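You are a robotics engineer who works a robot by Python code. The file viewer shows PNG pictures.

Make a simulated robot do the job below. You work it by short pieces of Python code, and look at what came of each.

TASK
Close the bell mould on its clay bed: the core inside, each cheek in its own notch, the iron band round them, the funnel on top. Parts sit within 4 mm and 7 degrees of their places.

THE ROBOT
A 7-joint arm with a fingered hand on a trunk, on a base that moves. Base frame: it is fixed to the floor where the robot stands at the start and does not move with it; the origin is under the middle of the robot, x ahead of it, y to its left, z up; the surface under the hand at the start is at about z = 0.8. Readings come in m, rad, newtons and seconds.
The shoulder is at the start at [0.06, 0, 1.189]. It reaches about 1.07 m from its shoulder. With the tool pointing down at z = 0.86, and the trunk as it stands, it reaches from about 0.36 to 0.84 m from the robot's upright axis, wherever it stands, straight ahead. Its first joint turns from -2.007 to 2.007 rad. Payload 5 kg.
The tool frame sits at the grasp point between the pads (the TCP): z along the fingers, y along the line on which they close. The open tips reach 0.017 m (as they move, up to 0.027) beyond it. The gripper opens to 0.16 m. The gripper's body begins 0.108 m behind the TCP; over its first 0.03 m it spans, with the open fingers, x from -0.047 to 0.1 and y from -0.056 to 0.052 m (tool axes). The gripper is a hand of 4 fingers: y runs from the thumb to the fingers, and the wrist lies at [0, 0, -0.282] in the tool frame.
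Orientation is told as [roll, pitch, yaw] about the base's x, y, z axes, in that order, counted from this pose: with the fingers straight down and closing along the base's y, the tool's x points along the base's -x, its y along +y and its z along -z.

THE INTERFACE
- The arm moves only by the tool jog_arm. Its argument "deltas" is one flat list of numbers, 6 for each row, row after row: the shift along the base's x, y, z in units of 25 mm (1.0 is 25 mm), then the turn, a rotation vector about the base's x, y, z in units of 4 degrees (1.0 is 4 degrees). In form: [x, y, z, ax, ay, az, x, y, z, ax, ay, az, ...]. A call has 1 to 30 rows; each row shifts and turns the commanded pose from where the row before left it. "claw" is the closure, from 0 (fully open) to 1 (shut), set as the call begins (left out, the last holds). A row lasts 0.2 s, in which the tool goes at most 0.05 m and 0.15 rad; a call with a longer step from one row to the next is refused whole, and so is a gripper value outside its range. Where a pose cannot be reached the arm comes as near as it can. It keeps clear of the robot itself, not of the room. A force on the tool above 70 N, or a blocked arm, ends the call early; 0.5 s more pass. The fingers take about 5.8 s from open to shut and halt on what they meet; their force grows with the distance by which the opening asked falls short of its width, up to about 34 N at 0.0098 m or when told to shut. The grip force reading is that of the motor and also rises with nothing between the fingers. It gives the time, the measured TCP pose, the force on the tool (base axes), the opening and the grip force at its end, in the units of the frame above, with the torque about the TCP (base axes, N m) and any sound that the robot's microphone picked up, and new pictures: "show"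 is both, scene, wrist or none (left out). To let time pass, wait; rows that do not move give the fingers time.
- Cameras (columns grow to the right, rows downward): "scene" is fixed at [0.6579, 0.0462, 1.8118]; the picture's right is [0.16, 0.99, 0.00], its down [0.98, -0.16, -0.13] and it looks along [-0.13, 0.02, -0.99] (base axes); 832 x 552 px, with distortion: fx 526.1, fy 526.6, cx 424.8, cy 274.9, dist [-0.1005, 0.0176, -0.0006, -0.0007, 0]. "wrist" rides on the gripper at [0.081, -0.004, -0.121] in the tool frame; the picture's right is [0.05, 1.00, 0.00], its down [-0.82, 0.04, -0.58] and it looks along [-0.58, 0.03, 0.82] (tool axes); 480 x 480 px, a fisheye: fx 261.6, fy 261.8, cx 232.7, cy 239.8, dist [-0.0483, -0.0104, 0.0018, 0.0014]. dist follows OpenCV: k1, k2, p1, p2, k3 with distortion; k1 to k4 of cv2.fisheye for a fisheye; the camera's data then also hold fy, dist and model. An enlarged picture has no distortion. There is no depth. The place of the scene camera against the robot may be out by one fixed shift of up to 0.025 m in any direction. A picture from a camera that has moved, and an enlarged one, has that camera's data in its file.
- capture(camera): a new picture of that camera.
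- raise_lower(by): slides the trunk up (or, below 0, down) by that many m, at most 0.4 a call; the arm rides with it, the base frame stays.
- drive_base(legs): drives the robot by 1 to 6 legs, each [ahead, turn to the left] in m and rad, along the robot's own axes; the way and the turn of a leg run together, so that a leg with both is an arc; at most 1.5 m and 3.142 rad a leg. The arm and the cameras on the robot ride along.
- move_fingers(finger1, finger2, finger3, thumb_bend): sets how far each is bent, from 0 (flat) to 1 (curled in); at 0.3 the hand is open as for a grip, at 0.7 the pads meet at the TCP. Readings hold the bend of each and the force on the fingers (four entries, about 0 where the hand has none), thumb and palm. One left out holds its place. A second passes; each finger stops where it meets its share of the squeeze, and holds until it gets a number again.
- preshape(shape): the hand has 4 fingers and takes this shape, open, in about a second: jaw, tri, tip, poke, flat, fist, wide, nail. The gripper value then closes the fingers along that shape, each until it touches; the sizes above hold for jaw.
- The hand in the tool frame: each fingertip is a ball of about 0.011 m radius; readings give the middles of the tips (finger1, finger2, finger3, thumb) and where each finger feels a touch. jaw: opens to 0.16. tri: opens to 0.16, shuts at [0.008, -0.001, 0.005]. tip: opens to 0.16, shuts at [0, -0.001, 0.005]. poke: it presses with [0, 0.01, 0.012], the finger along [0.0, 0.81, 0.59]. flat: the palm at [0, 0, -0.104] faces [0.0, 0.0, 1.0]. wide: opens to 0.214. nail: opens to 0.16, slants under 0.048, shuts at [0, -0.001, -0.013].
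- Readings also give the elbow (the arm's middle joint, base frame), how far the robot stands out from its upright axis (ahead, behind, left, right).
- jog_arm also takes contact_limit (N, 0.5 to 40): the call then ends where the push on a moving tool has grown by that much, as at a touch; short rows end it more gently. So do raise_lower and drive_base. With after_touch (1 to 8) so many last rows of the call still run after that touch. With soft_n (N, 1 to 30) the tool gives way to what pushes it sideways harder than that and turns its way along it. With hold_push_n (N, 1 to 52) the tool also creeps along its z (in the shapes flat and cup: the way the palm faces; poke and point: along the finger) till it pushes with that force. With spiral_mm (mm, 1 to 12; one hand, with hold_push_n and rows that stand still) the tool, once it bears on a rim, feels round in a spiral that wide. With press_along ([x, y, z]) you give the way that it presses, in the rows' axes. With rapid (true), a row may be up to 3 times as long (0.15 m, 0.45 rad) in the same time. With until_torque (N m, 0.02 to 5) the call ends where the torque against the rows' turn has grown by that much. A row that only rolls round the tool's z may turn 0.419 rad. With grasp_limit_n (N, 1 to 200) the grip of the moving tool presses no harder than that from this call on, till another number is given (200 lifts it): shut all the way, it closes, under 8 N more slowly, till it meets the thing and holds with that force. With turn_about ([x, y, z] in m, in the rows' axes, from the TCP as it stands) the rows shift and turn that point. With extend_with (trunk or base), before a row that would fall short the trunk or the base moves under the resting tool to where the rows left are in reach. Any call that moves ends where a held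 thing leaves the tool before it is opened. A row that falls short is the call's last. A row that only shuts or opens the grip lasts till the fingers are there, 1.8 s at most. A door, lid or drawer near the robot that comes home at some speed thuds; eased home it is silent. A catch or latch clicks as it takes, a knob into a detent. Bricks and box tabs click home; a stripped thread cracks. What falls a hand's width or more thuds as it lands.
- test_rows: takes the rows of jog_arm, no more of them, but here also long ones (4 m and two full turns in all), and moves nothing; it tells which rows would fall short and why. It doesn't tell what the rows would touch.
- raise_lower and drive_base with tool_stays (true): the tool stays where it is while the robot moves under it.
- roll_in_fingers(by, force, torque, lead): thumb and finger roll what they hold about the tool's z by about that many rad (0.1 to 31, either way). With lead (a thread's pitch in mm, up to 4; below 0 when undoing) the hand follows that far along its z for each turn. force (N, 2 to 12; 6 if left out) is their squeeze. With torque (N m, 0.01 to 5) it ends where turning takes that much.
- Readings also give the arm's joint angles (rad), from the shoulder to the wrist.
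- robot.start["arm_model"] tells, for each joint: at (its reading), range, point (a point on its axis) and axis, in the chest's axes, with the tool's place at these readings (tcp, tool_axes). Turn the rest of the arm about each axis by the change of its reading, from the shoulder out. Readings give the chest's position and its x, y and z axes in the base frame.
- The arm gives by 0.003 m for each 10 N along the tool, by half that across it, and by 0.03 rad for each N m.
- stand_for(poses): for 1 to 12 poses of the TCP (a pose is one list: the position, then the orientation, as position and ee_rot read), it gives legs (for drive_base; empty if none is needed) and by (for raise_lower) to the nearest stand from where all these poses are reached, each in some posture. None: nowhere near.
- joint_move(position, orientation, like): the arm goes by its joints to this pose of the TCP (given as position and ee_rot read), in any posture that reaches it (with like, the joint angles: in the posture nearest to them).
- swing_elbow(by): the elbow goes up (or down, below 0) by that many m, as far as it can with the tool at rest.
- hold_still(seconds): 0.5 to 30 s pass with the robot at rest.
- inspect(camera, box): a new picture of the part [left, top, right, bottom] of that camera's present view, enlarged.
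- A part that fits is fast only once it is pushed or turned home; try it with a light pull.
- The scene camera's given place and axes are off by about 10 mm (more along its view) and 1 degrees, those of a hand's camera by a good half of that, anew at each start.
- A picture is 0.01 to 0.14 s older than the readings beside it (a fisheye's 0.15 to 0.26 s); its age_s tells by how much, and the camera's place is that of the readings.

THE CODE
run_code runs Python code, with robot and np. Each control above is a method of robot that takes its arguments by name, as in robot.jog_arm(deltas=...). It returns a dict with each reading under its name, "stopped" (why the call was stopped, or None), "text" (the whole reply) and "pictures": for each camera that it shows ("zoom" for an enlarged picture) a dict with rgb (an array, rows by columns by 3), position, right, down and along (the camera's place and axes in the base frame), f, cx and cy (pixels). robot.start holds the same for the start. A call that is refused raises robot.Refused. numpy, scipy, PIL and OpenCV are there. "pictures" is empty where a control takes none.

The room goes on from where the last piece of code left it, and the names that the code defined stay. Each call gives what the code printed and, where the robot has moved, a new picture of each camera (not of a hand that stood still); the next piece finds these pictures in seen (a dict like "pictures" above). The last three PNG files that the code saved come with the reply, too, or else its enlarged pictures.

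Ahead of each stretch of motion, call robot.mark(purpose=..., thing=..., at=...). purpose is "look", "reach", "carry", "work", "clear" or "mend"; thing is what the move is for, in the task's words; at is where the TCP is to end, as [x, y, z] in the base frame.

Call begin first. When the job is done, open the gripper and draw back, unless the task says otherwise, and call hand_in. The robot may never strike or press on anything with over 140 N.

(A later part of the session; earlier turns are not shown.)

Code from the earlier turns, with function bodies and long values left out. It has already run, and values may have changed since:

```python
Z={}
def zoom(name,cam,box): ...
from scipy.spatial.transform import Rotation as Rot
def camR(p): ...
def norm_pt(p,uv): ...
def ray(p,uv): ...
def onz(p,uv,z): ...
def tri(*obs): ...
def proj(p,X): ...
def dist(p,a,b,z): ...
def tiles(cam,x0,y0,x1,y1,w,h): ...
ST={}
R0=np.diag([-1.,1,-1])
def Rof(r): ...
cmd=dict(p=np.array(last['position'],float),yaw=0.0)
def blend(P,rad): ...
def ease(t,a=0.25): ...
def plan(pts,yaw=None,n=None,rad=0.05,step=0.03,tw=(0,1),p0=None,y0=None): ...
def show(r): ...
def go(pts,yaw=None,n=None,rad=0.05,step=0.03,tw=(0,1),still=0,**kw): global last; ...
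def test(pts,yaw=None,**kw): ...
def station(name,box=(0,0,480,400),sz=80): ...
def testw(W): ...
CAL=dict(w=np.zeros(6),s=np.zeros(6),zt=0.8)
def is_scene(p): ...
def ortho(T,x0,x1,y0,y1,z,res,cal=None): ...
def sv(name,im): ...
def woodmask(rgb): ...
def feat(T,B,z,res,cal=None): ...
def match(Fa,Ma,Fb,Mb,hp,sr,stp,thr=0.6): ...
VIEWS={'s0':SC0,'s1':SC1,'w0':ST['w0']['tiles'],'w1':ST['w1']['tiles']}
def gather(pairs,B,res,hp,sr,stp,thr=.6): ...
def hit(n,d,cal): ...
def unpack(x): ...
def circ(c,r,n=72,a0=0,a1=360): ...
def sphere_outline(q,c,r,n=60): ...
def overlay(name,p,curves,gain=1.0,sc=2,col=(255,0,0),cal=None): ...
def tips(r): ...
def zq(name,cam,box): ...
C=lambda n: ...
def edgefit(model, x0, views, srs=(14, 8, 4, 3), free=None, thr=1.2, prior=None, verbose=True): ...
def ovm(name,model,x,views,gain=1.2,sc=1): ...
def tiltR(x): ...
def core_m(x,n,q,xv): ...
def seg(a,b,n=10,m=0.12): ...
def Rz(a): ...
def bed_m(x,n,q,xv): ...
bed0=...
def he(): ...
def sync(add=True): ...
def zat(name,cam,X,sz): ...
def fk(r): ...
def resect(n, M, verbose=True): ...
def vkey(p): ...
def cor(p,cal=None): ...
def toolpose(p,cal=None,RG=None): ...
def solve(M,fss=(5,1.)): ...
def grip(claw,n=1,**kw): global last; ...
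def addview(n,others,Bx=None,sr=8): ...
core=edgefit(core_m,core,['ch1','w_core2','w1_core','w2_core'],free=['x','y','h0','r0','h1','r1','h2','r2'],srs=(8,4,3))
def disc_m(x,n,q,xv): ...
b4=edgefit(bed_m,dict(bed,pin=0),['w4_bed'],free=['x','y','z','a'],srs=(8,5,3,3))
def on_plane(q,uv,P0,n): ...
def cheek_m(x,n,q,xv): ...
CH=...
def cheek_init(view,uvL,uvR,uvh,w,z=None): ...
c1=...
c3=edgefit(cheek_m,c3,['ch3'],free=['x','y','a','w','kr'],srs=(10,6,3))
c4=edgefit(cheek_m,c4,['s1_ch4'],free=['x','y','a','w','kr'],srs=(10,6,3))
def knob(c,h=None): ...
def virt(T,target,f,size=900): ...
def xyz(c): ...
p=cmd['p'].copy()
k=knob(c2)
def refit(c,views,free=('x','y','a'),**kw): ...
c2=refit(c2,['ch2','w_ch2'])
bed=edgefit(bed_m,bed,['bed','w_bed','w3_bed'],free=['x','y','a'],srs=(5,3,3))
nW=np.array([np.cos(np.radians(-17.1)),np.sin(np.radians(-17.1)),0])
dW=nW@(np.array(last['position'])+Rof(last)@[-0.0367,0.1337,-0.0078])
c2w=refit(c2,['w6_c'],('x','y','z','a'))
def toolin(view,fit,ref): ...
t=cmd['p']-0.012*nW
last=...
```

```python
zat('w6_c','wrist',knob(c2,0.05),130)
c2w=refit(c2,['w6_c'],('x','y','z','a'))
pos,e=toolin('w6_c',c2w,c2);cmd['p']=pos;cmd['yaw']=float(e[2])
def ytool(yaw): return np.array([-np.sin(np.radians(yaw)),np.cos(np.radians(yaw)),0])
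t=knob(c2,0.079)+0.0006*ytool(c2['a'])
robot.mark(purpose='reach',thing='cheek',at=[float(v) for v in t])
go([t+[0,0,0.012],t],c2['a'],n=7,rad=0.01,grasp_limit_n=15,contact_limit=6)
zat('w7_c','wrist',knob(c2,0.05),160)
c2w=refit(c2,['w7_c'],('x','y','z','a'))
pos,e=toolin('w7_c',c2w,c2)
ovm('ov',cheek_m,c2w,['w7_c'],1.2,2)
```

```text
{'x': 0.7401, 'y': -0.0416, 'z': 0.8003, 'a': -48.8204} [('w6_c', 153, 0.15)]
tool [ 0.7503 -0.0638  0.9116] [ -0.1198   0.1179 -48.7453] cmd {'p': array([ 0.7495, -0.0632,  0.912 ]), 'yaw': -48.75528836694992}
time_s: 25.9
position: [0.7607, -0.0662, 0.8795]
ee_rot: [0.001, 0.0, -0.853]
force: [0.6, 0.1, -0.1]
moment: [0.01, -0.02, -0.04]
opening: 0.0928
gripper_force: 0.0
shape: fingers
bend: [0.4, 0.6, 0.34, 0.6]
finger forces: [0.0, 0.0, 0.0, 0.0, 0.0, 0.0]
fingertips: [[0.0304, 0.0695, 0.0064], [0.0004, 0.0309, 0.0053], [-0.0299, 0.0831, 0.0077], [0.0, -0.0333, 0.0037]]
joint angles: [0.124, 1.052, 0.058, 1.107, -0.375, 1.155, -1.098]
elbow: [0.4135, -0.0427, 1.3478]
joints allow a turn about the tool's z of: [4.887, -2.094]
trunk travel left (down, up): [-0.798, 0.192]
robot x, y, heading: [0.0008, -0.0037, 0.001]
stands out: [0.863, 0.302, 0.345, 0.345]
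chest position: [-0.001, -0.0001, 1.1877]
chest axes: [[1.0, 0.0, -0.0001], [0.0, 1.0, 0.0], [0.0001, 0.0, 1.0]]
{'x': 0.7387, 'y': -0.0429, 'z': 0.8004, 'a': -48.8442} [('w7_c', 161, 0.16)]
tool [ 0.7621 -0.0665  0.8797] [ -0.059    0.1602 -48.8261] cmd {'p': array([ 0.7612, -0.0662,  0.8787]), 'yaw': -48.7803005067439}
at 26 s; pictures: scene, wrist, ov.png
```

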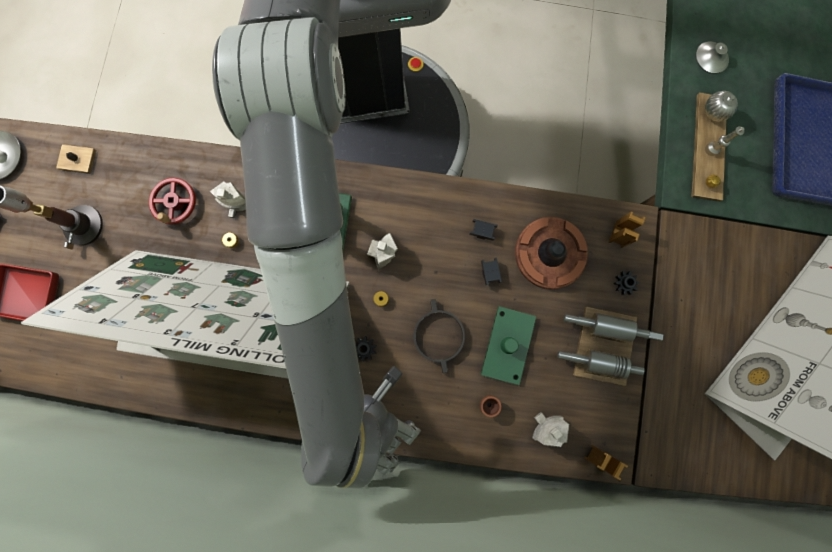

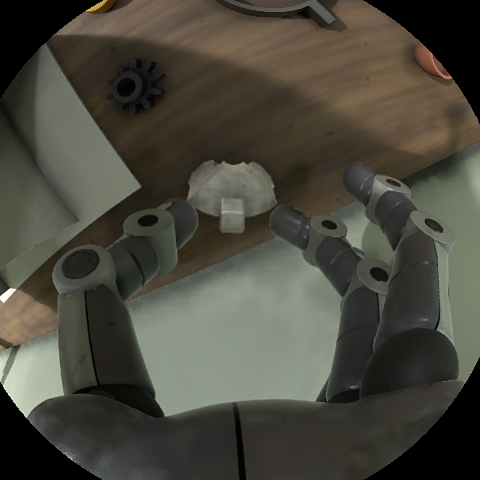

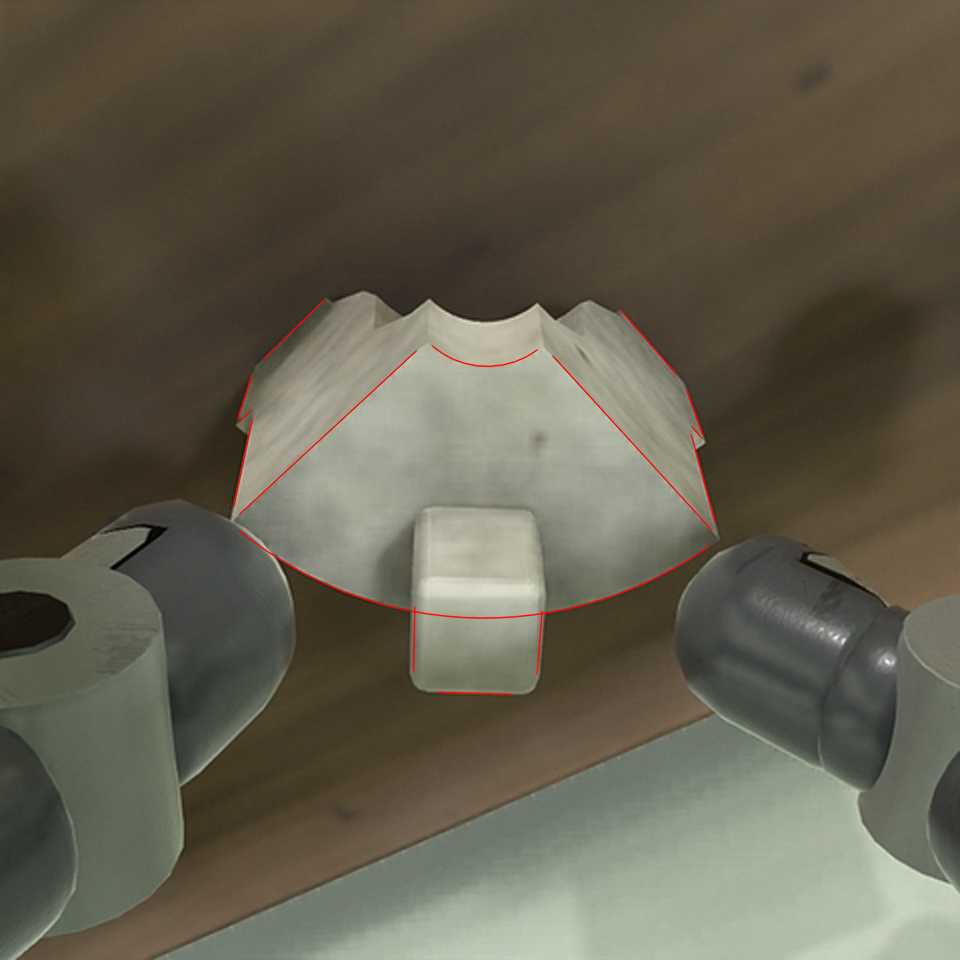

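```python
cmd['p']=pos;cmd['yaw']=float(e[2])
go([pos+[-0.0014,0.0008,-0.0018]],n=2,still=7,claw=1.0,grasp_limit_n=15)
zat('w8_c','wrist',knob(c2,0.05),160)
c2w=refit(dict(c2,ax=0,ay=0),['w8_c'],('x','y','z','a','ax','ay'))
toolin('w8_c',c2w,c2)
ovm('ov',cheek_m,c2w,['w8_c'],1.2,2)
```

```text
time_s: 28.2
position: [0.7589, -0.0656, 0.8778]
ee_rot: [-0.006, 0.002, -0.85]
force: [-1.6, -0.4, 2.1]
mean force: [-4.24, 0.4, 3.1]
moment: [-0.08, 0.18, -0.03]
opening: 0.0193
gripper_force: 15.3
shape: tip
bend: [0.13, 0.68, 0.17, 0.64]
finger forces: [0.1, 12.7, 0.0, 0.0, 12.8, 0.0]
fingertips: [[0.0301, 0.1121, -0.0045], [-0.0001, 0.0148, 0.0046], [-0.0301, 0.107, -0.0026], [-0.0005, -0.0239, 0.0039]]
touch: [-, [0.0011, 0.0077, 0.007], -, [0.0012, -0.0273, 0.0196]]
joint angles: [0.122, 1.051, 0.056, 1.114, -0.375, 1.152, -1.096]
elbow: [0.4106, -0.0431, 1.3464]
joints allow a turn about the tool's z of: [4.887, -2.094]
trunk travel left (down, up): [-0.798, 0.192]
robot x, y, heading: [0.0009, -0.0037, 0.001]
stands out: [0.877, 0.302, 0.345, 0.345]
chest position: [-0.0012, 0.0, 1.1877]
chest axes: [[1.0, -0.0001, 0.0002], [0.0001, 1.0, -0.0001], [-0.0002, 0.0001, 1.0]]
{'x': 0.7398, 'y': -0.0409, 'z': 0.8008, 'a': -49.4835, 'ax': 1.5938, 'ay': -0.4349} [('w8_c', 140, 0.26)]
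tool [ 0.7578 -0.0668  0.8766] [ -0.3372   0.0981 -48.105 ] cmd {'p': array([ 0.7607, -0.0657,  0.8779]), 'yaw': -48.826092963179356}
at 28 s; pictures: scene, wrist, ov.png
```

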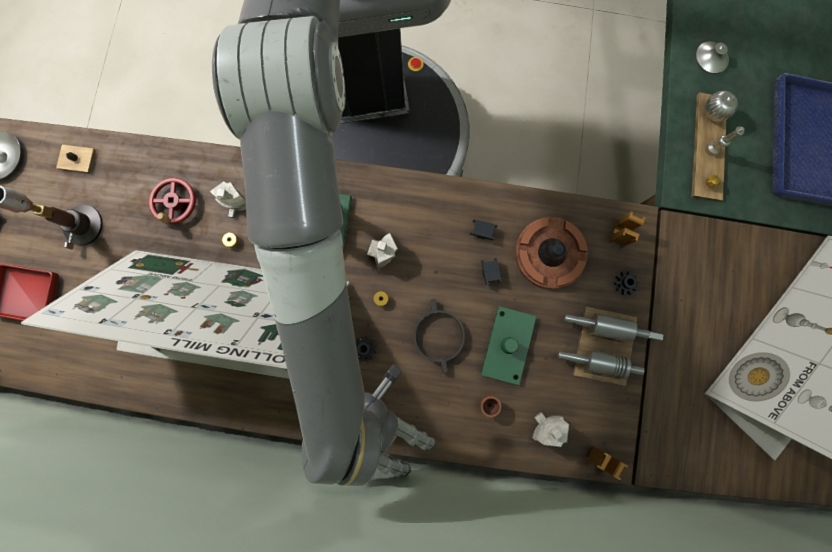

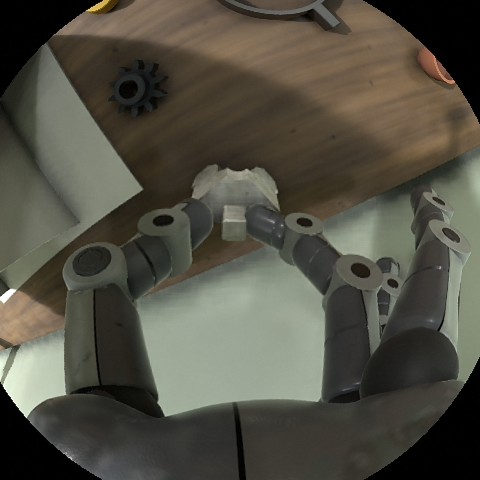

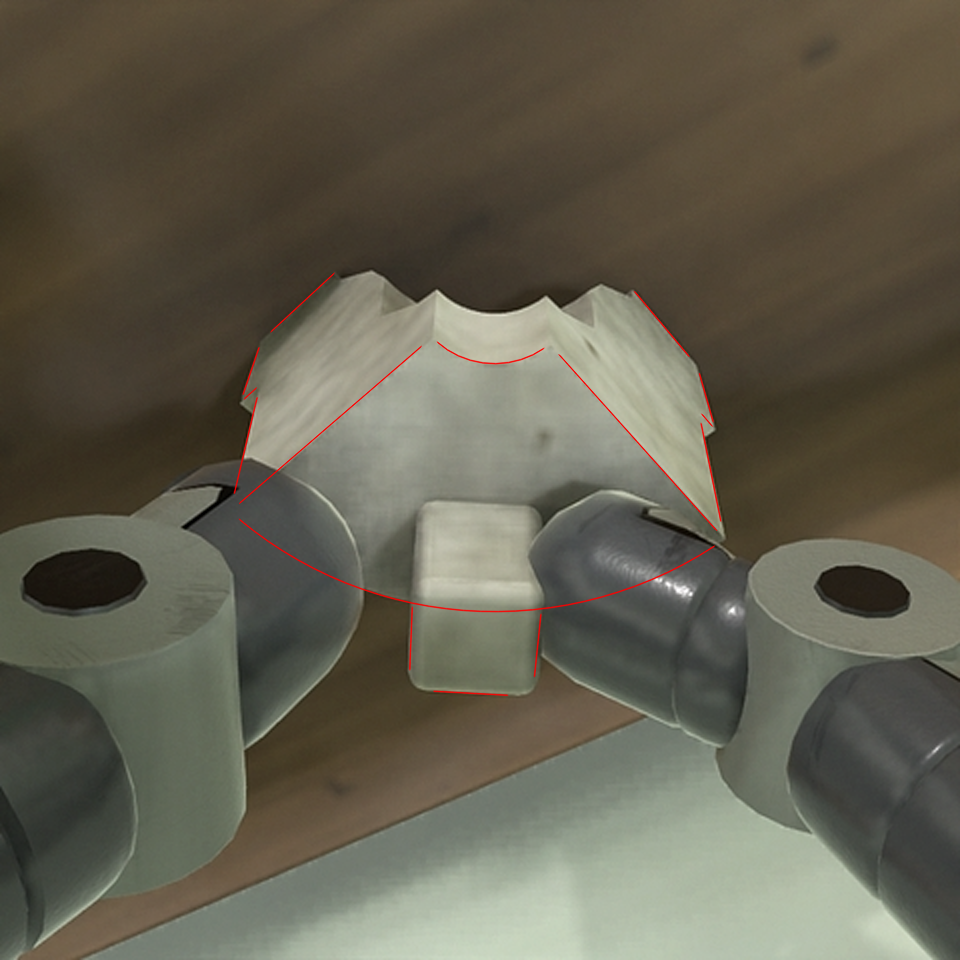

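```python
t=cmd['p']+[0,0,0.0027]
robot.mark(purpose='mend',thing='cheek',at=[float(v) for v in t])
rows=np.zeros((6,6));rows[3:5,2]=0.00135/0.025;rows[2:5,5]=1.0/4
last=robot.jog_arm(deltas=[float(v) for v in rows.ravel()],claw=0.83);print(last['text'])
cmd['p']=t;cmd['yaw']+=3
zat('w8_c','wrist',knob(c2,0.05),160)
c2w=refit(dict(c2,ax=0,ay=0),['w8_c'],('x','y','z','a','ax','ay'))
def intool(view,c):
    pos,Rt=toolpose(Z[view]);e=Rot.from_matrix(Rt@R0).as_euler('xyz',degrees=True)
    print('knob top in tool',Rt.T@(knob(c)-pos),'rel yaw',(c['a']-e[2]+180)%360-180)
intool('w8_c',c2w)
ovm('ov',cheek_m,c2w,['w8_c'],1.2,2)
```

```text
time_s: 30.3
position: [0.7566, -0.0659, 0.8792]
ee_rot: [-0.001, 0.001, -0.789]
force: [-6.4, -0.6, 0.1]
moment: [-0.01, -0.01, 0.44]
opening: 0.0274
gripper_force: 0.1
shape: tip
bend: [0.01, 0.62, 0.0, 0.63]
finger forces: [0.1, 1.3, 5.7, 0.0, 0.1, 0.0]
fingertips: [[0.0302, 0.1246, -0.0152], [-0.0001, 0.0274, 0.0072], [-0.0306, 0.1272, -0.0172], [-0.0002, -0.0265, 0.004]]
touch: [-, [-0.0019, 0.0248, 0.0201], [-0.0356, 0.1392, -0.0137], -]
joint angles: [0.131, 1.044, 0.07, 1.126, -0.386, 1.145, -1.148]
elbow: [0.4107, -0.0457, 1.3505]
joints allow a turn about the tool's z of: [5.061, -2.094]
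trunk travel left (down, up): [-0.798, 0.192]
robot x, y, heading: [0.0008, -0.0037, 0.001]
stands out: [0.886, 0.302, 0.345, 0.345]
chest position: [-0.0001, 0.0003, 1.1893]
chest axes: [[1.0, 0.0, 0.0005], [0.0, 1.0, 0.0], [-0.0005, 0.0, 1.0]]
{'x': 0.7414, 'y': -0.0408, 'z': 0.7995, 'a': -49.0134, 'ax': -0.8724, 'ay': -0.0345} [('w8_c', 103, 0.49)]
knob top in tool [-0.0032  0.0053  0.0022] rel yaw -3.728289083024009
at 30 s; pictures: scene, wrist, ov.png
```

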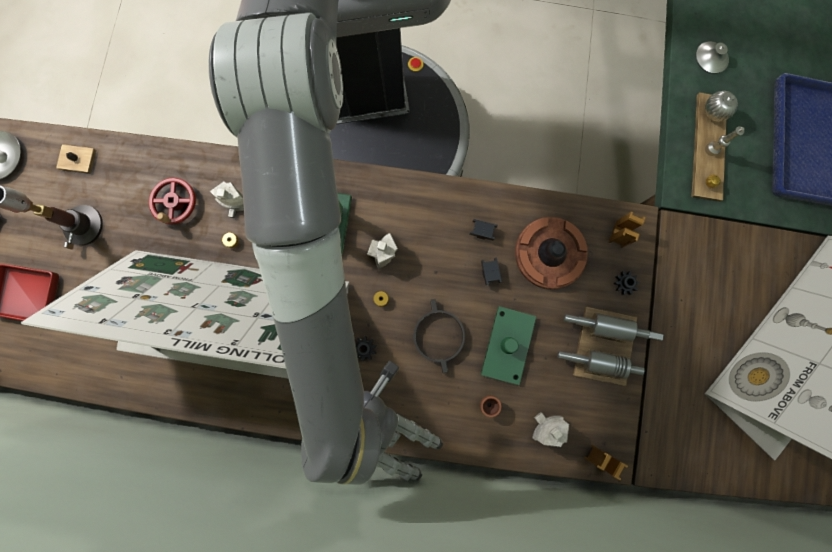

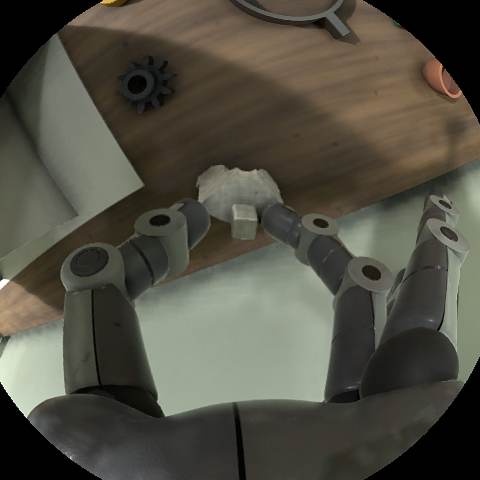

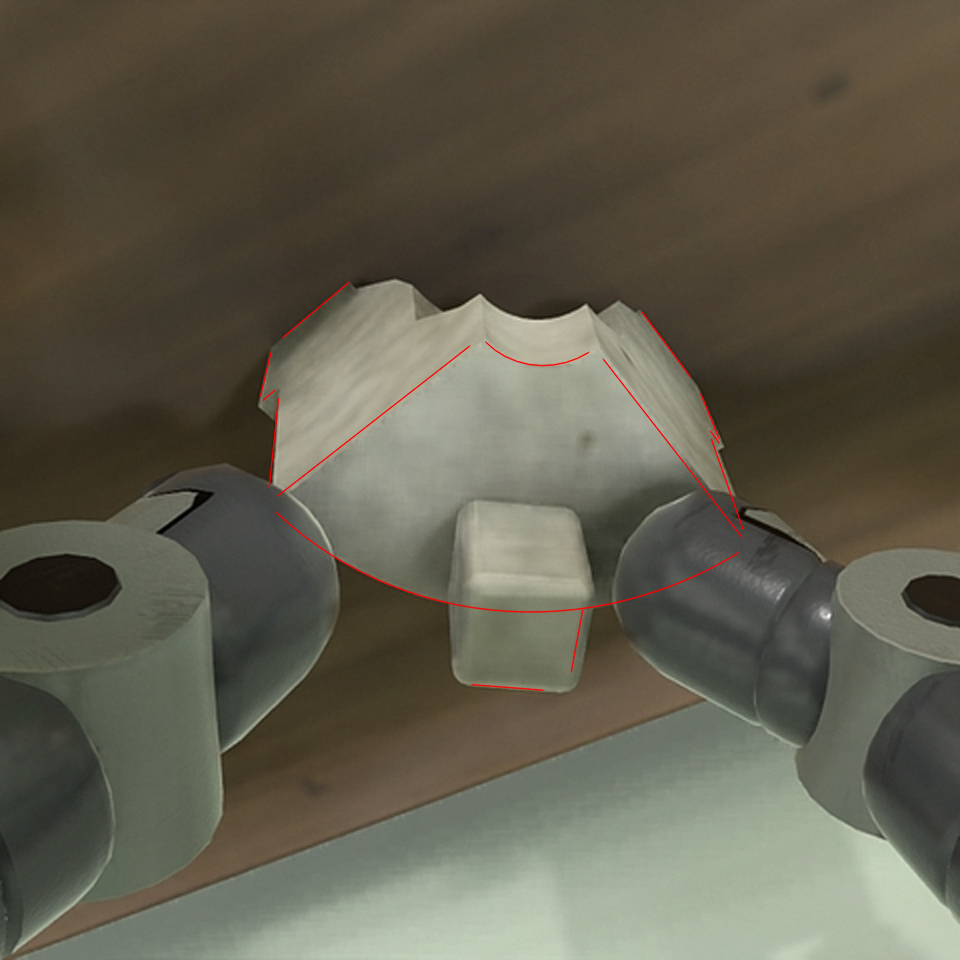

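```python
go([cmd['p']+[0,0,0.0007]],cmd['yaw']+3.5,n=2,still=1)
zat('w8_c','wrist',knob(c2,0.05),160)
c2w=refit(dict(c2,ax=0,ay=0),['w8_c'],('x','y','z','a','ax','ay'))
intool('w8_c',c2w)
ovm('ov',cheek_m,c2w,['w8_c'],1.2,2)
```

```text
time_s: 31.4
position: [0.759, -0.0654, 0.8818]
ee_rot: [-0.003, 0.002, -0.739]
force: [-0.4, -0.7, 0.1]
moment: [-0.02, -0.02, 0.0]
opening: 0.0269
gripper_force: 0.2
shape: tip
bend: [0.01, 0.63, 0.0, 0.63]
finger forces: [0.0, 0.0, 0.0, 0.1, 0.0, 0.0]
fingertips: [[0.0302, 0.1246, -0.0152], [0.0, 0.0238, 0.0068], [-0.0297, 0.1244, -0.0143], [-0.0002, -0.0265, 0.004]]
joint angles: [0.134, 1.047, 0.079, 1.114, -0.398, 1.157, -1.196]
elbow: [0.4132, -0.0464, 1.3477]
joints allow a turn about the tool's z of: [5.061, -2.094]
trunk travel left (down, up): [-0.798, 0.192]
robot x, y, heading: [0.0009, -0.0037, 0.001]
stands out: [0.884, 0.302, 0.345, 0.345]
chest position: [0.0003, 0.0011, 1.1883]
chest axes: [[1.0, 0.0, -0.0001], [0.0, 1.0, 0.0], [0.0001, 0.0, 1.0]]
{'x': 0.7416, 'y': -0.0419, 'z': 0.7996, 'a': -49.0192, 'ax': -0.1459, 'ay': -0.027} [('w8_c', 142, 0.26)]
knob top in tool [-0.0018  0.0023  0.0033] rel yaw -6.579373719337184
at 31 s; pictures: scene, wrist, ov.png
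```

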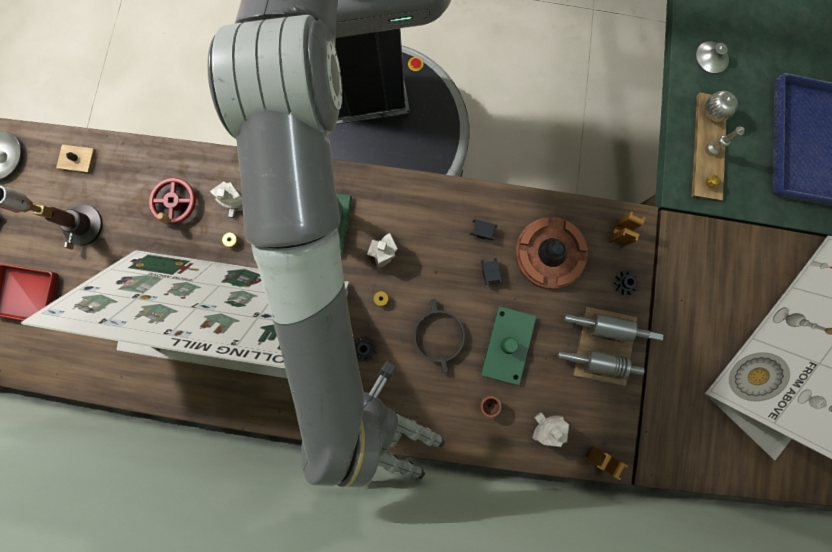

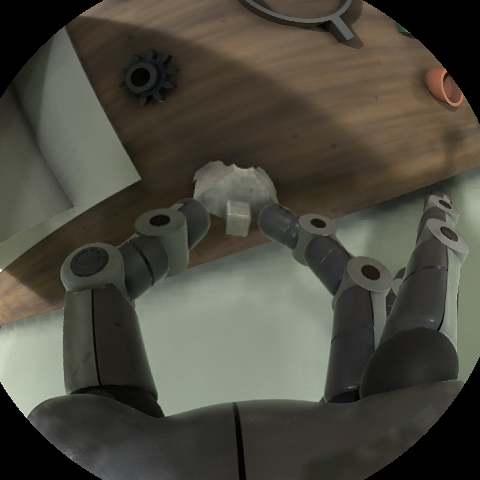

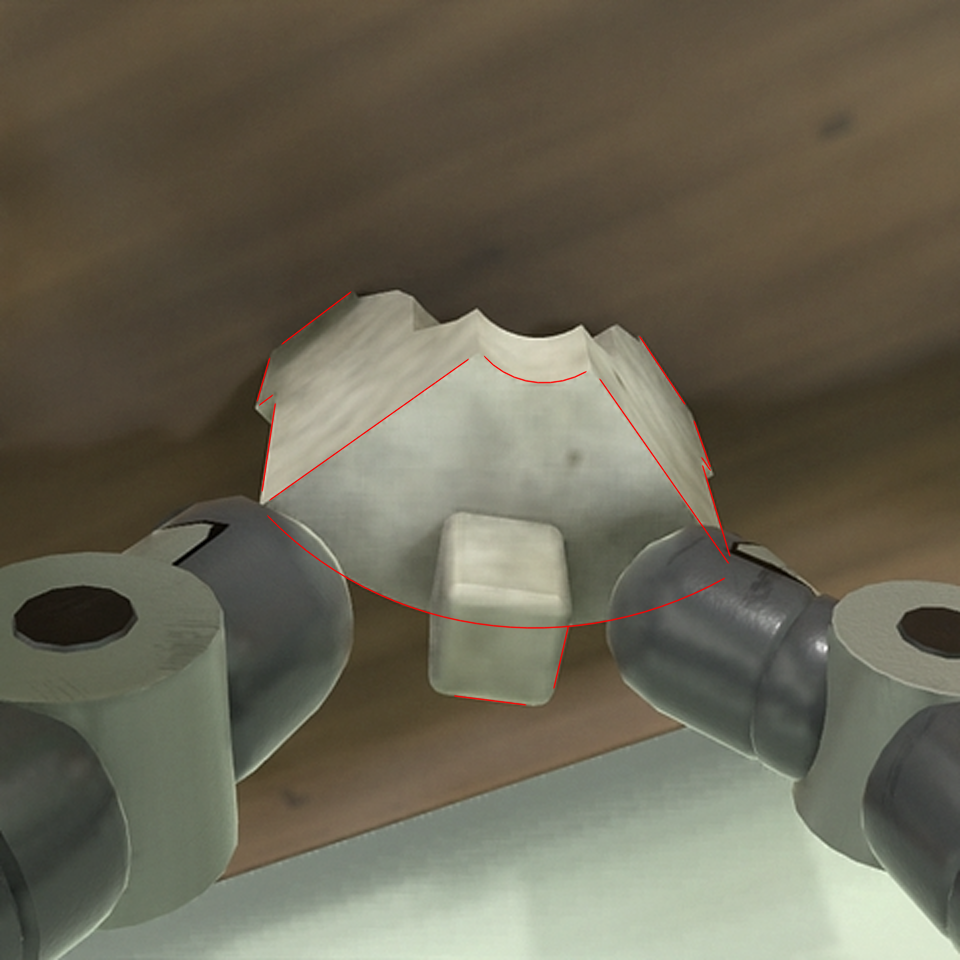

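```python
t=cmd['p']+0.002*ytool(cmd['yaw'])+[0,0,-0.0003]
robot.mark(purpose='reach',thing='cheek',at=[float(v) for v in t])
go([t],n=2,still=6,claw=1.0,grasp_limit_n=14)
zat('w9_c','wrist',knob(c2,0.05),160)
c2w=refit(c2w,['w9_c'],('x','y','z','a','ax','ay'))
intool('w9_c',c2w)
ovm('ov',cheek_m,c2w,['w9_c'],1.2,2)
```

```text
time_s: 34.3
position: [0.7605, -0.0647, 0.8823]
ee_rot: [-0.002, 0.002, -0.741]
force: [0.8, -0.5, 0.8]
mean force: [-0.3, -0.19, 0.13]
moment: [-0.02, -0.03, 0.01]
opening: 0.01
gripper_force: 14.1
shape: tip
bend: [0.27, 0.68, 0.24, 0.67]
finger forces: [0.0, 12.6, 0.0, 0.0, 13.2, 0.0]
fingertips: [[0.0303, 0.0949, 0.0055], [-0.0005, 0.0147, 0.0057], [-0.0299, 0.0994, 0.0026], [0.001, -0.0173, 0.0041]]
touch: [-, [0.0007, 0.0067, 0.006], -, [-0.0006, -0.0071, 0.0043]]
joint angles: [0.134, 1.051, 0.079, 1.108, -0.4, 1.161, -1.196]
elbow: [0.4104, -0.0433, 1.3486]
joints allow a turn about the tool's z of: [5.061, -1.92]
trunk travel left (down, up): [-0.798, 0.192]
robot x, y, heading: [0.0008, -0.0037, 0.001]
stands out: [0.866, 0.302, 0.345, 0.345]
chest position: [0.0002, 0.0011, 1.1883]
chest axes: [[1.0, 0.0, -0.0001], [0.0, 1.0, 0.0], [0.0001, 0.0, 1.0]]
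{'x': 0.7387, 'y': -0.0425, 'z': 0.8012, 'a': -46.5685, 'ax': -0.9738, 'ay': 0.5889} [('w9_c', 132, 0.23)]
knob top in tool [-0.0014  0.      0.0027] rel yaw -4.052807719512941
at 34 s; pictures: scene, wrist, ov.png
```

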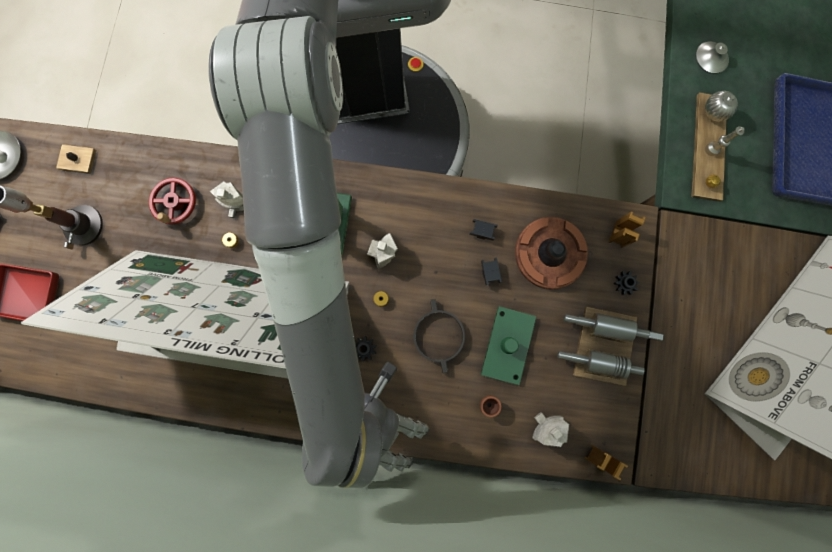

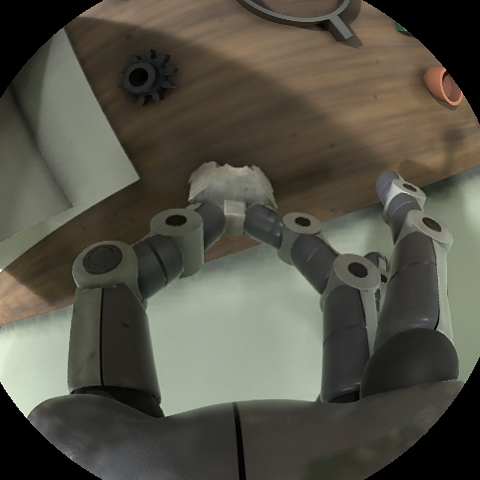

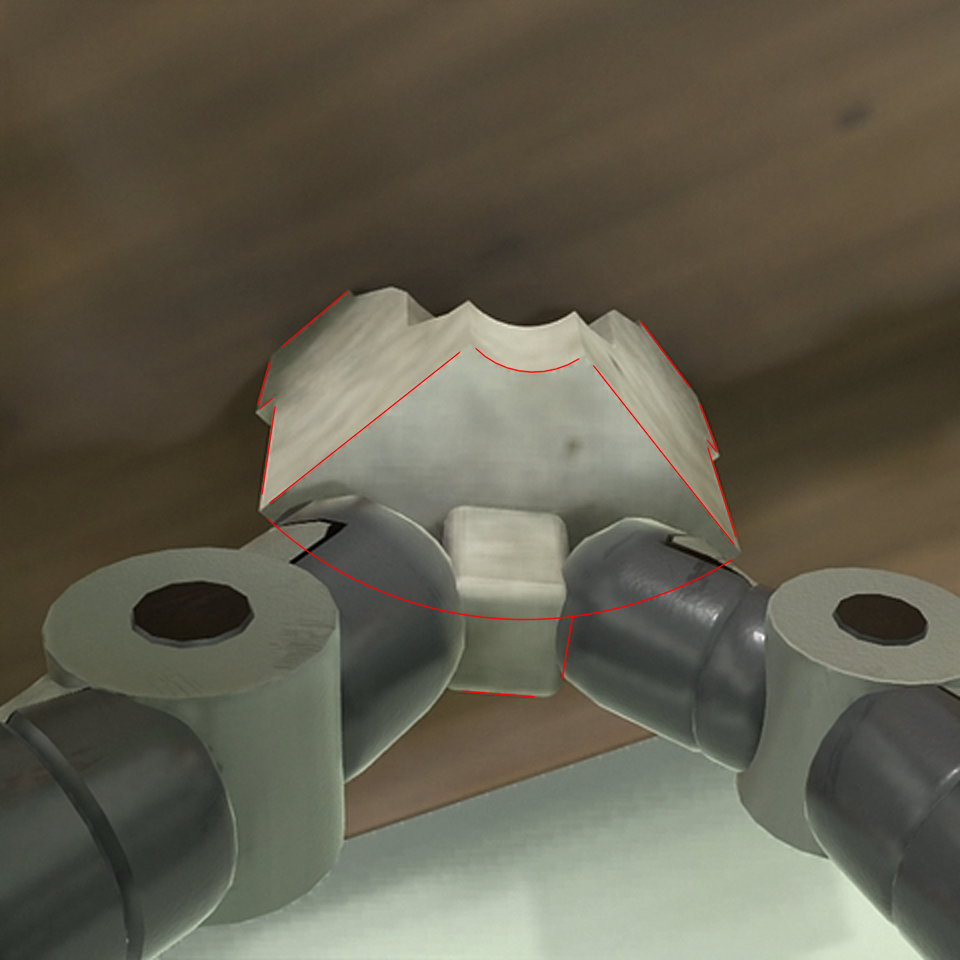

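```python
print('orange base',onz(C('right'),[(304,239),(367,265),(345,128)],CAL['zt']))
for zz in (.87,.88,.89,.90): print(zz,onz(C('right'),[(378,205),(449,229),(421,85)],zz).ravel())
def udir(a): return np.array([np.cos(np.radians(a)),np.sin(np.radians(a)),0])
HF=0.014
def carry_target(view,cw,a_goal,out,up):
    pos,Rt=toolpose(Z[view]);d=(a_goal-cw['a'])
    cu=dict(cw,ax=0,ay=0);kn=knob(cw);rel=Rz(d)@(pos-kn)
    goal=xyz(bed)+udir(a_goal)*(out+cw['kr'])+[0,0,HF+up+cw['kh']]
    return goal+rel,cmd['yaw']+d
t,yw=carry_target('w9_c',c2w,bed['a'],0.007,0.018);print(t,yw,cmd)
robot.mark(purpose='carry',thing='cheek',at=[float(v) for v in carry_target('w9_c',c2w,bed['a'],0.0005,0)[0]])
p=cmd['p'].copy()
go([(p[0]-0.002,p[1]+0.004,0.96),(t[0],t[1],0.96),t],yw-0.5,n=21,rad=[0.05,0.035],still=1)
def look_place(tag,c,a_goal,out,up):
    X=xyz(bed)+udir(a_goal)*out+[0,0,HF+up]
    c0=dict(c,x=X[0],y=X[1],z=X[2],a=a_goal,ax=0,ay=0)
    zat(tag+'_c','wrist',knob(c0,0.05),160);zat(tag+'_b','wrist',xyz(bed)+[0,0,0.03],240)
    cw=refit(c0,[tag+'_c'],('x','y','z','a','ax','ay'),srs=(16,12,8,4,3))
    bw=edgefit(bed_m,dict(bed,pin=0),[tag+'_b'],free=['x','y','z','a'],srs=(8,5,3,2))
    print('cheek rel seat (radial,tang,up) mm',Rz(a_goal).T@(xyz(cw)-xyz(bw)-[0,0,HF])*1000,'yaw',cw['a']-a_goal-(bw['a']-bed['a']),'tilt',cw['ax'],cw['ay'])
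    intool(tag+'_c',cw)
    sv('ov',np.concatenate([overlay(None,Z[tag+'_c'],cheek_m(cw,0,C(tag+'_c'),cw),1.,2),overlay(None,Z[tag+'_b'],bed_m(bw,0,0,0),1.1,2)],1))
    return cw,bw
cw,bw=look_place('p2',c2,bed['a'],0.007,0.018)
```

```text
orange base [[0.5285 0.4342 0.7997]
 [0.5425 0.4565 0.7997]
 [0.4877 0.4592 0.7997]]
0.87 [0.5296 0.4354 0.87   0.5423 0.4591 0.87   0.4883 0.4602 0.87  ]
0.88 [0.531  0.4311 0.88   0.5435 0.4546 0.88   0.4902 0.4556 0.88  ]
0.89 [0.5323 0.4268 0.89   0.5448 0.45   0.89   0.492  0.4511 0.89  ]
0.9 [0.5337 0.4225 0.9    0.546  0.4455 0.9    0.4938 0.4465 0.9   ]
[0.568  0.3053 0.9124] -13.077871861346427 {'p': array([ 0.762 , -0.0642,  0.881 ]), 'yaw': -42.326092963179356}
time_s: 39.0
position: [0.567, 0.3058, 0.9112]
ee_rot: [0.002, 0.001, -0.239]
force: [0.5, 0.5, -1.3]
moment: [-0.01, 0.02, -0.01]
opening: 0.0099
gripper_force: 13.9
shape: tip
bend: [0.27, 0.68, 0.27, 0.67]
finger forces: [0.0, 12.6, 0.0, 0.0, 12.6, 0.0]
fingertips: [[0.0303, 0.0949, 0.0055], [-0.0005, 0.0147, 0.0057], [-0.0298, 0.0946, 0.0059], [0.001, -0.0173, 0.0041]]
touch: [-, [0.0005, 0.0068, 0.0056], -, [-0.0016, -0.0073, 0.0043]]
joint angles: [-0.37, 0.75, 0.232, 1.635, -0.463, 0.909, -0.871]
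elbow: [0.3298, 0.1142, 1.4459]
joints allow a turn about the tool's z of: [5.411, -2.443]
trunk travel left (down, up): [-0.798, 0.192]
robot x, y, heading: [0.0008, -0.0037, 0.001]
stands out: [0.633, 0.302, 0.42, 0.345]
chest position: [0.0005, 0.0015, 1.1883]
chest axes: [[1.0, 0.0, -0.0003], [0.0, 1.0, -0.0003], [0.0003, 0.0003, 1.0]]
{'x': 0.5378, 'y': 0.3139, 'z': 0.8331, 'a': -17.5594, 'ax': -1.6093, 'ay': 0.4295} [('p2_c', 141, 0.14)]
{'x': 0.5326, 'y': 0.3166, 'z': 0.8015, 'a': -17.3802} [('p2_b', 235, 0.12)]
cheek rel seat (radial,tang,up) mm [ 5.7691 -1.1247 17.6086] yaw -0.1792251199057162 tilt -1.609269807096497 0.4295348006943731
knob top in tool [-0.0014  0.0002  0.0028] rel yaw -3.9636257433191986
at 39 s; pictures: scene, wrist, ov.png
```

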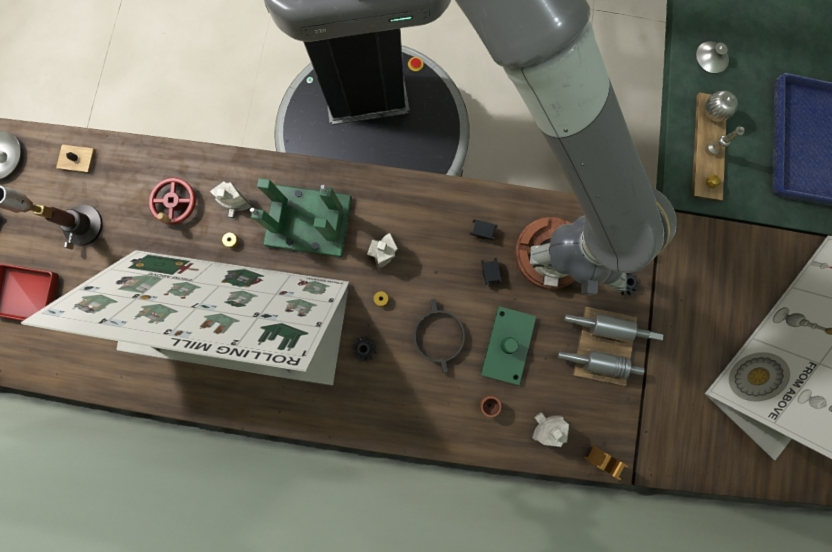

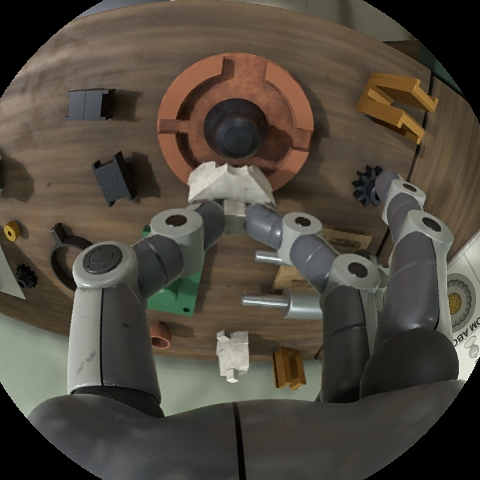

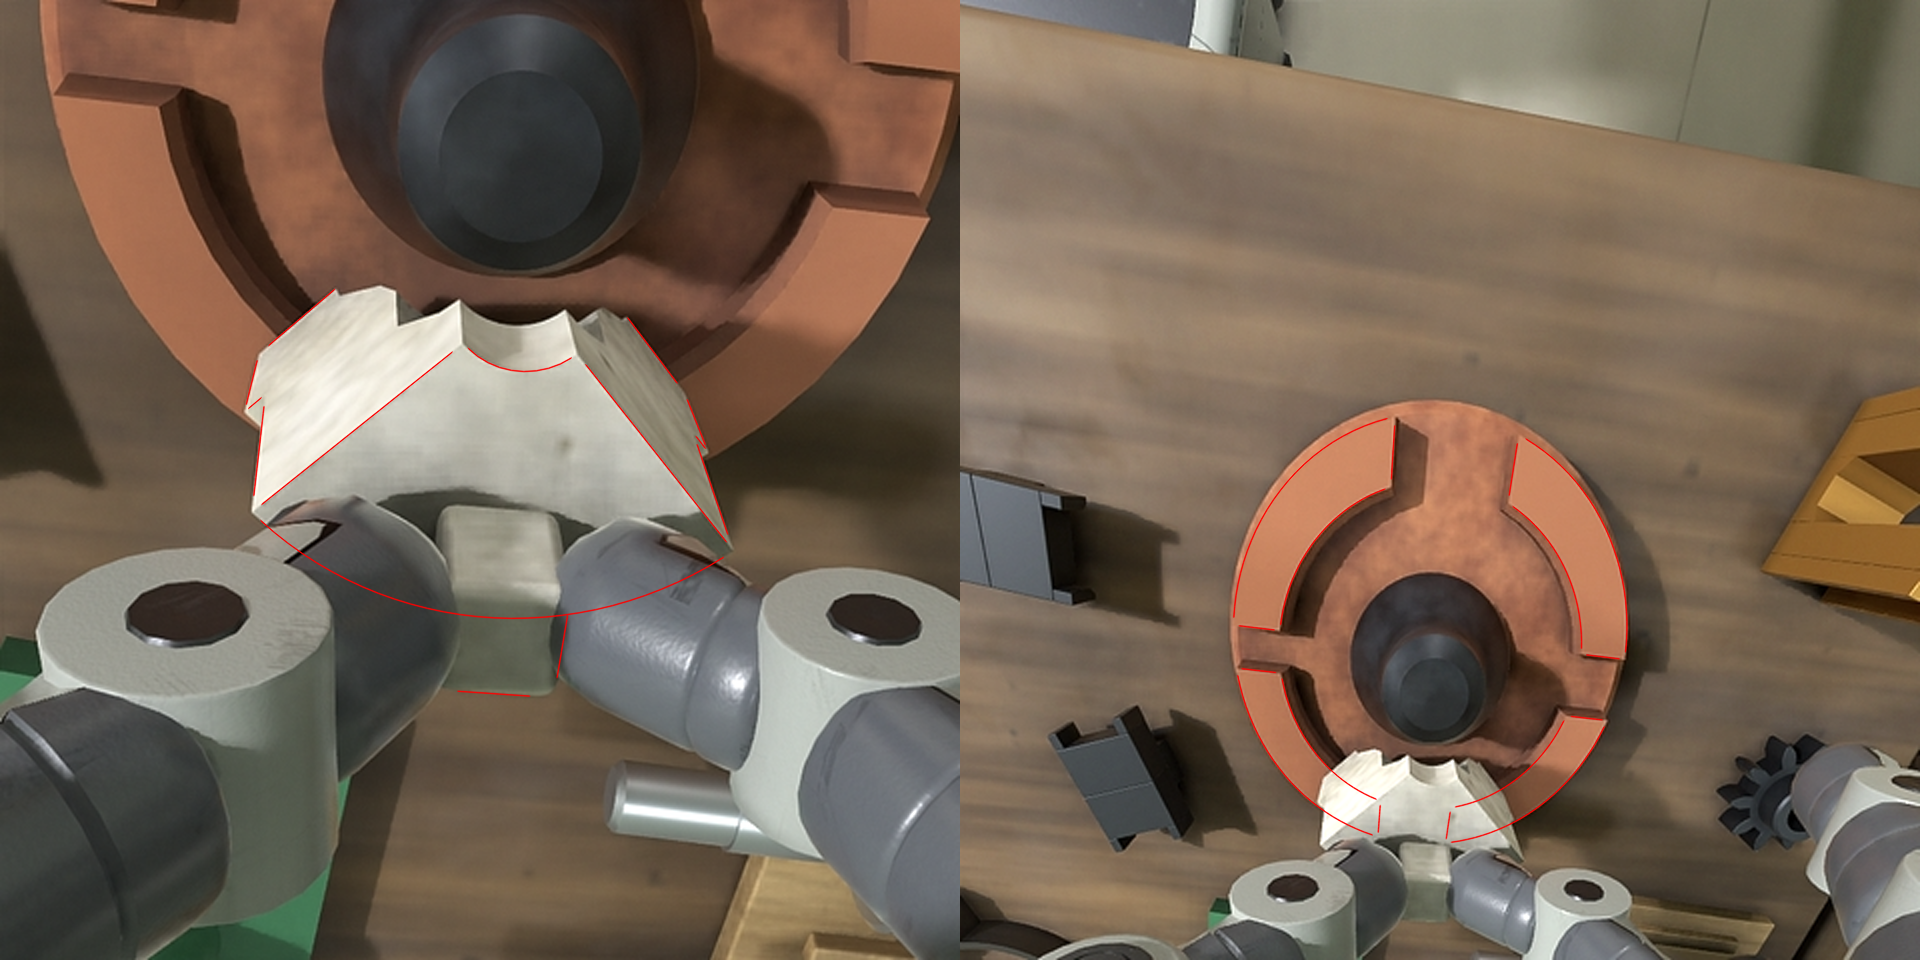

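```python
station('w10',box=(0,0,480,400));VIEWS['w10']=ST['w10']['tiles']
addview('w10',['s0','s1','w3'])
bed['z']=CAL['zt'];bed=edgefit(bed_m,bed,['bed','w_bed','w3_bed','p2_b'],free=[k for k in bed0 if k not in('z','hp','rp')],srs=(5,3,3))
c1=refit(c1,['s1_ch1','w_core','w1_ch1'],free=[k for k in c1 if k!='z'],srs=(5,3),prior={k:.002 for k in CH if k!='ah'})
CH.update({k:c1[k] for k in CH})
zat('w10_c3','wrist',knob(c3,0.04),80);zq('w10_fun','wrist',[135,310,185,360]);zq('w10_or','wrist',[200,310,330,400])
c2=refit(dict(c2,**CH),['ch2','w_ch2','w5_c']);c3=refit(dict(c3,**CH),['ch3','w10_c3']);c4=refit(dict(c4,**CH),['s1_ch4'])
def band_m(x,n,q,xv):
    o=xyz(x);R=tiltR(x)@Rz(x['a']);h=x['h'];cl=(tiltR(xv)@Rz(xv['a'])).T@(q['position']-xyz(xv));ac=np.degrees(np.arctan2(cl[1],cl[0]));D=np.hypot(*cl[:2])
    out=[circ([0,0,h],x['ri'],90),circ([0,0,h],x['ro'],45,8,172),circ([0,0,h],x['ro'],45,188,352)]
    if D>0.07: out+=[circ([0,0,0],x['rib'],30,ac+120,ac+240),circ([0,0,0],x['rob'],20,ac-40,ac+40)]
    for s in(-1,1):
        for t in(-1,1):
            if t*cl[1]<0.02: out.append(seg((s*.05,t*x['w']/2,x['he']),(s*x['e'],t*x['w']/2,x['he']),8))
        if s*cl[0]<.07: out.append(seg((s*x['e'],-x['w']/2,x['he']),(s*x['e'],x['w']/2,x['he']),4,.25))
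    return [o+c@R.T for c in out]
bc=onz(C('band'),(393,265),.82)
band0=dict(x=bc[0],y=bc[1],z=CAL['zt'],a=0,h=.02,ri=.0435,ro=.0472,rib=.044,rob=.0475,w=.009,e=.0685,he=.02)
band=edgefit(band_m,band0,['band','w_band','w1_band'],free=[k for k in band0 if k!='z'],srs=(8,6,4,3))
ovm('a',band_m,band,['band','w_band','w1_band'],1.6)
sv('b',np.concatenate([Z[k]['rgb'] for k in ('w10_c3','w10_fun','w10_or')],1))
cw,bw=look_place('p2',c2,bed['a'],0.006,0.018)
```

```text
cam in tool [ 0.081  -0.003  -0.1236] [-0.5768  0.0314  0.8163] [ 0.0542  0.9985 -0.    ]
w [-0.0022  0.0032  0.0003 -0.0054  0.0054  0.0155] s [-0.0037  0.0017  0.0291 -0.0095  0.0109 -0.0048] zt 0.7998808450806186 fkb [-0.0007 -0.0004  0.001 ] 
sd [0.0003 0.0007 0.001  0.0005 0.0007 0.0009 0.0007 0.0008 0.0014 0.0008 0.0007 0.001  0.0012]
w0 [ 0.033  -0.2158 -0.3743 -0.53    0.6139 -1.2433] [ 0.589  -0.0384  1.0759]
w1 [-0.4562 -0.2361  0.491   0.1052  0.2065  0.3666] [0.4732 0.0949 0.919 ]
w10 [-0.6606 -0.7091 -2.0031  2.0342 -2.0946  0.8198] [0.5671 0.3061 0.9121]
w2 [ 0.4343 -0.4301 -1.1412  1.204   1.1105  0.2569] [0.4861 0.099  0.8319]
w3 [0.8764 0.6117 1.9347 0.2758 2.2146 0.4819] [0.5311 0.318  0.8711]
w5 [ 0.2435 -0.2063 -0.4664  0.6487 -1.1218 -1.4007] [ 0.7584 -0.0656  0.914 ]
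{('s0', 'w0'): (1125, 0.23), ('s1', 'w0'): (981, 0.24), ('s0', 'w1'): (496, 0.24), ('s1', 'w1'): (346, 0.26), ('w0', 'w1'): (551, 0.38), ('s0', 'w2'): (264, 0.27), ('w1', 'w2'): (250, 0.17), ('w0', 'w2'): (264, 0.35), ('s0', 'w3'): (279, 0.37), ('s1', 'w3'): (273, 0.38), ('w0', 'w3'): (266, 0.5), ('w1', 'w3'): (163, 0.3), ('s0', 'w5'): (285, 0.22), ('s1', 'w5'): (373, 0.21), ('w0', 'w5'): (360, 0.25), ('s0', 'w10'): (539, 0.26), ('s1', 'w10'): (470, 0.26), ('w3', 'w10'): (401, 0.27)}
{'x': 0.5324, 'y': 0.3168, 'a': -17.354, 'hr': 0.0258, 'ri': 0.0496, 'ro': 0.0641, 'w0': 0.0267, 'w1': 0.0198, 'w2': 0.0338, 'w3': 0.0128} [('bed', 243, 0.11), ('w_bed', 257, 0.14), ('w3_bed', 229, 0.14), ('p2_b', 240, 0.17)]
{'ah': 44.9249, 'H': 0.06, 'rt': 0.0398, 'rh': 0.0087, 'rm': 0.0424, 'rl': 0.0464, 'rb': 0.0464, 'hl': 0.0218, 'kw': 0.0133, 'kr': 0.032, 'kh': 0.078, 'ke': 0.0609, 'keh': 0.0113, 'x': 0.4964, 'y': 0.0334, 'a': -118.0439, 'w': 0.0299} [('s1_ch1', 130, 0.11), ('w_core', 141, 0.08), ('w1_ch1', 153, 0.16)]
{'x': 0.7396, 'y': -0.0423, 'a': -48.8085} [('ch2', 154, 0.17), ('w_ch2', 116, 0.26), ('w5_c', 152, 0.29)]
{'x': 0.8786, 'y': 0.2659, 'a': -151.9456} [('ch3', 141, 0.27), ('w10_c3', 132, 0.55)]
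{'x': 0.3096, 'y': -0.2564, 'a': -17.7086} [('s1_ch4', 162, 0.22)]
{'x': 0.6522, 'y': 0.081, 'a': 0.2979, 'h': 0.0178, 'ri': 0.0433, 'ro': 0.0469, 'rib': 0.0436, 'rob': 0.047, 'w': 0.0081, 'e': 0.0681, 'he': 0.0175} [('band', 196, 0.18), ('w_band', 249, 0.06), ('w1_band', 242, 0.22)]
{'x': 0.5374, 'y': 0.3139, 'z': 0.8314, 'a': -17.4676, 'ax': -1.4915, 'ay': 0.3276} [('p2_c', 144, 0.13)]
{'x': 0.5323, 'y': 0.3167, 'z': 0.7999, 'a': -17.3796} [('p2_b', 234, 0.1)]
cheek rel seat (radial,tang,up) mm [ 5.7452 -1.1968 17.4422] yaw -0.08795435188355682 tilt -1.4915022078404216 0.3275848427237183
knob top in tool [-0.0012  0.0004  0.0028] rel yaw -3.9188422092929613
at 39 s; pictures: a.png, b.png, ov.png
```

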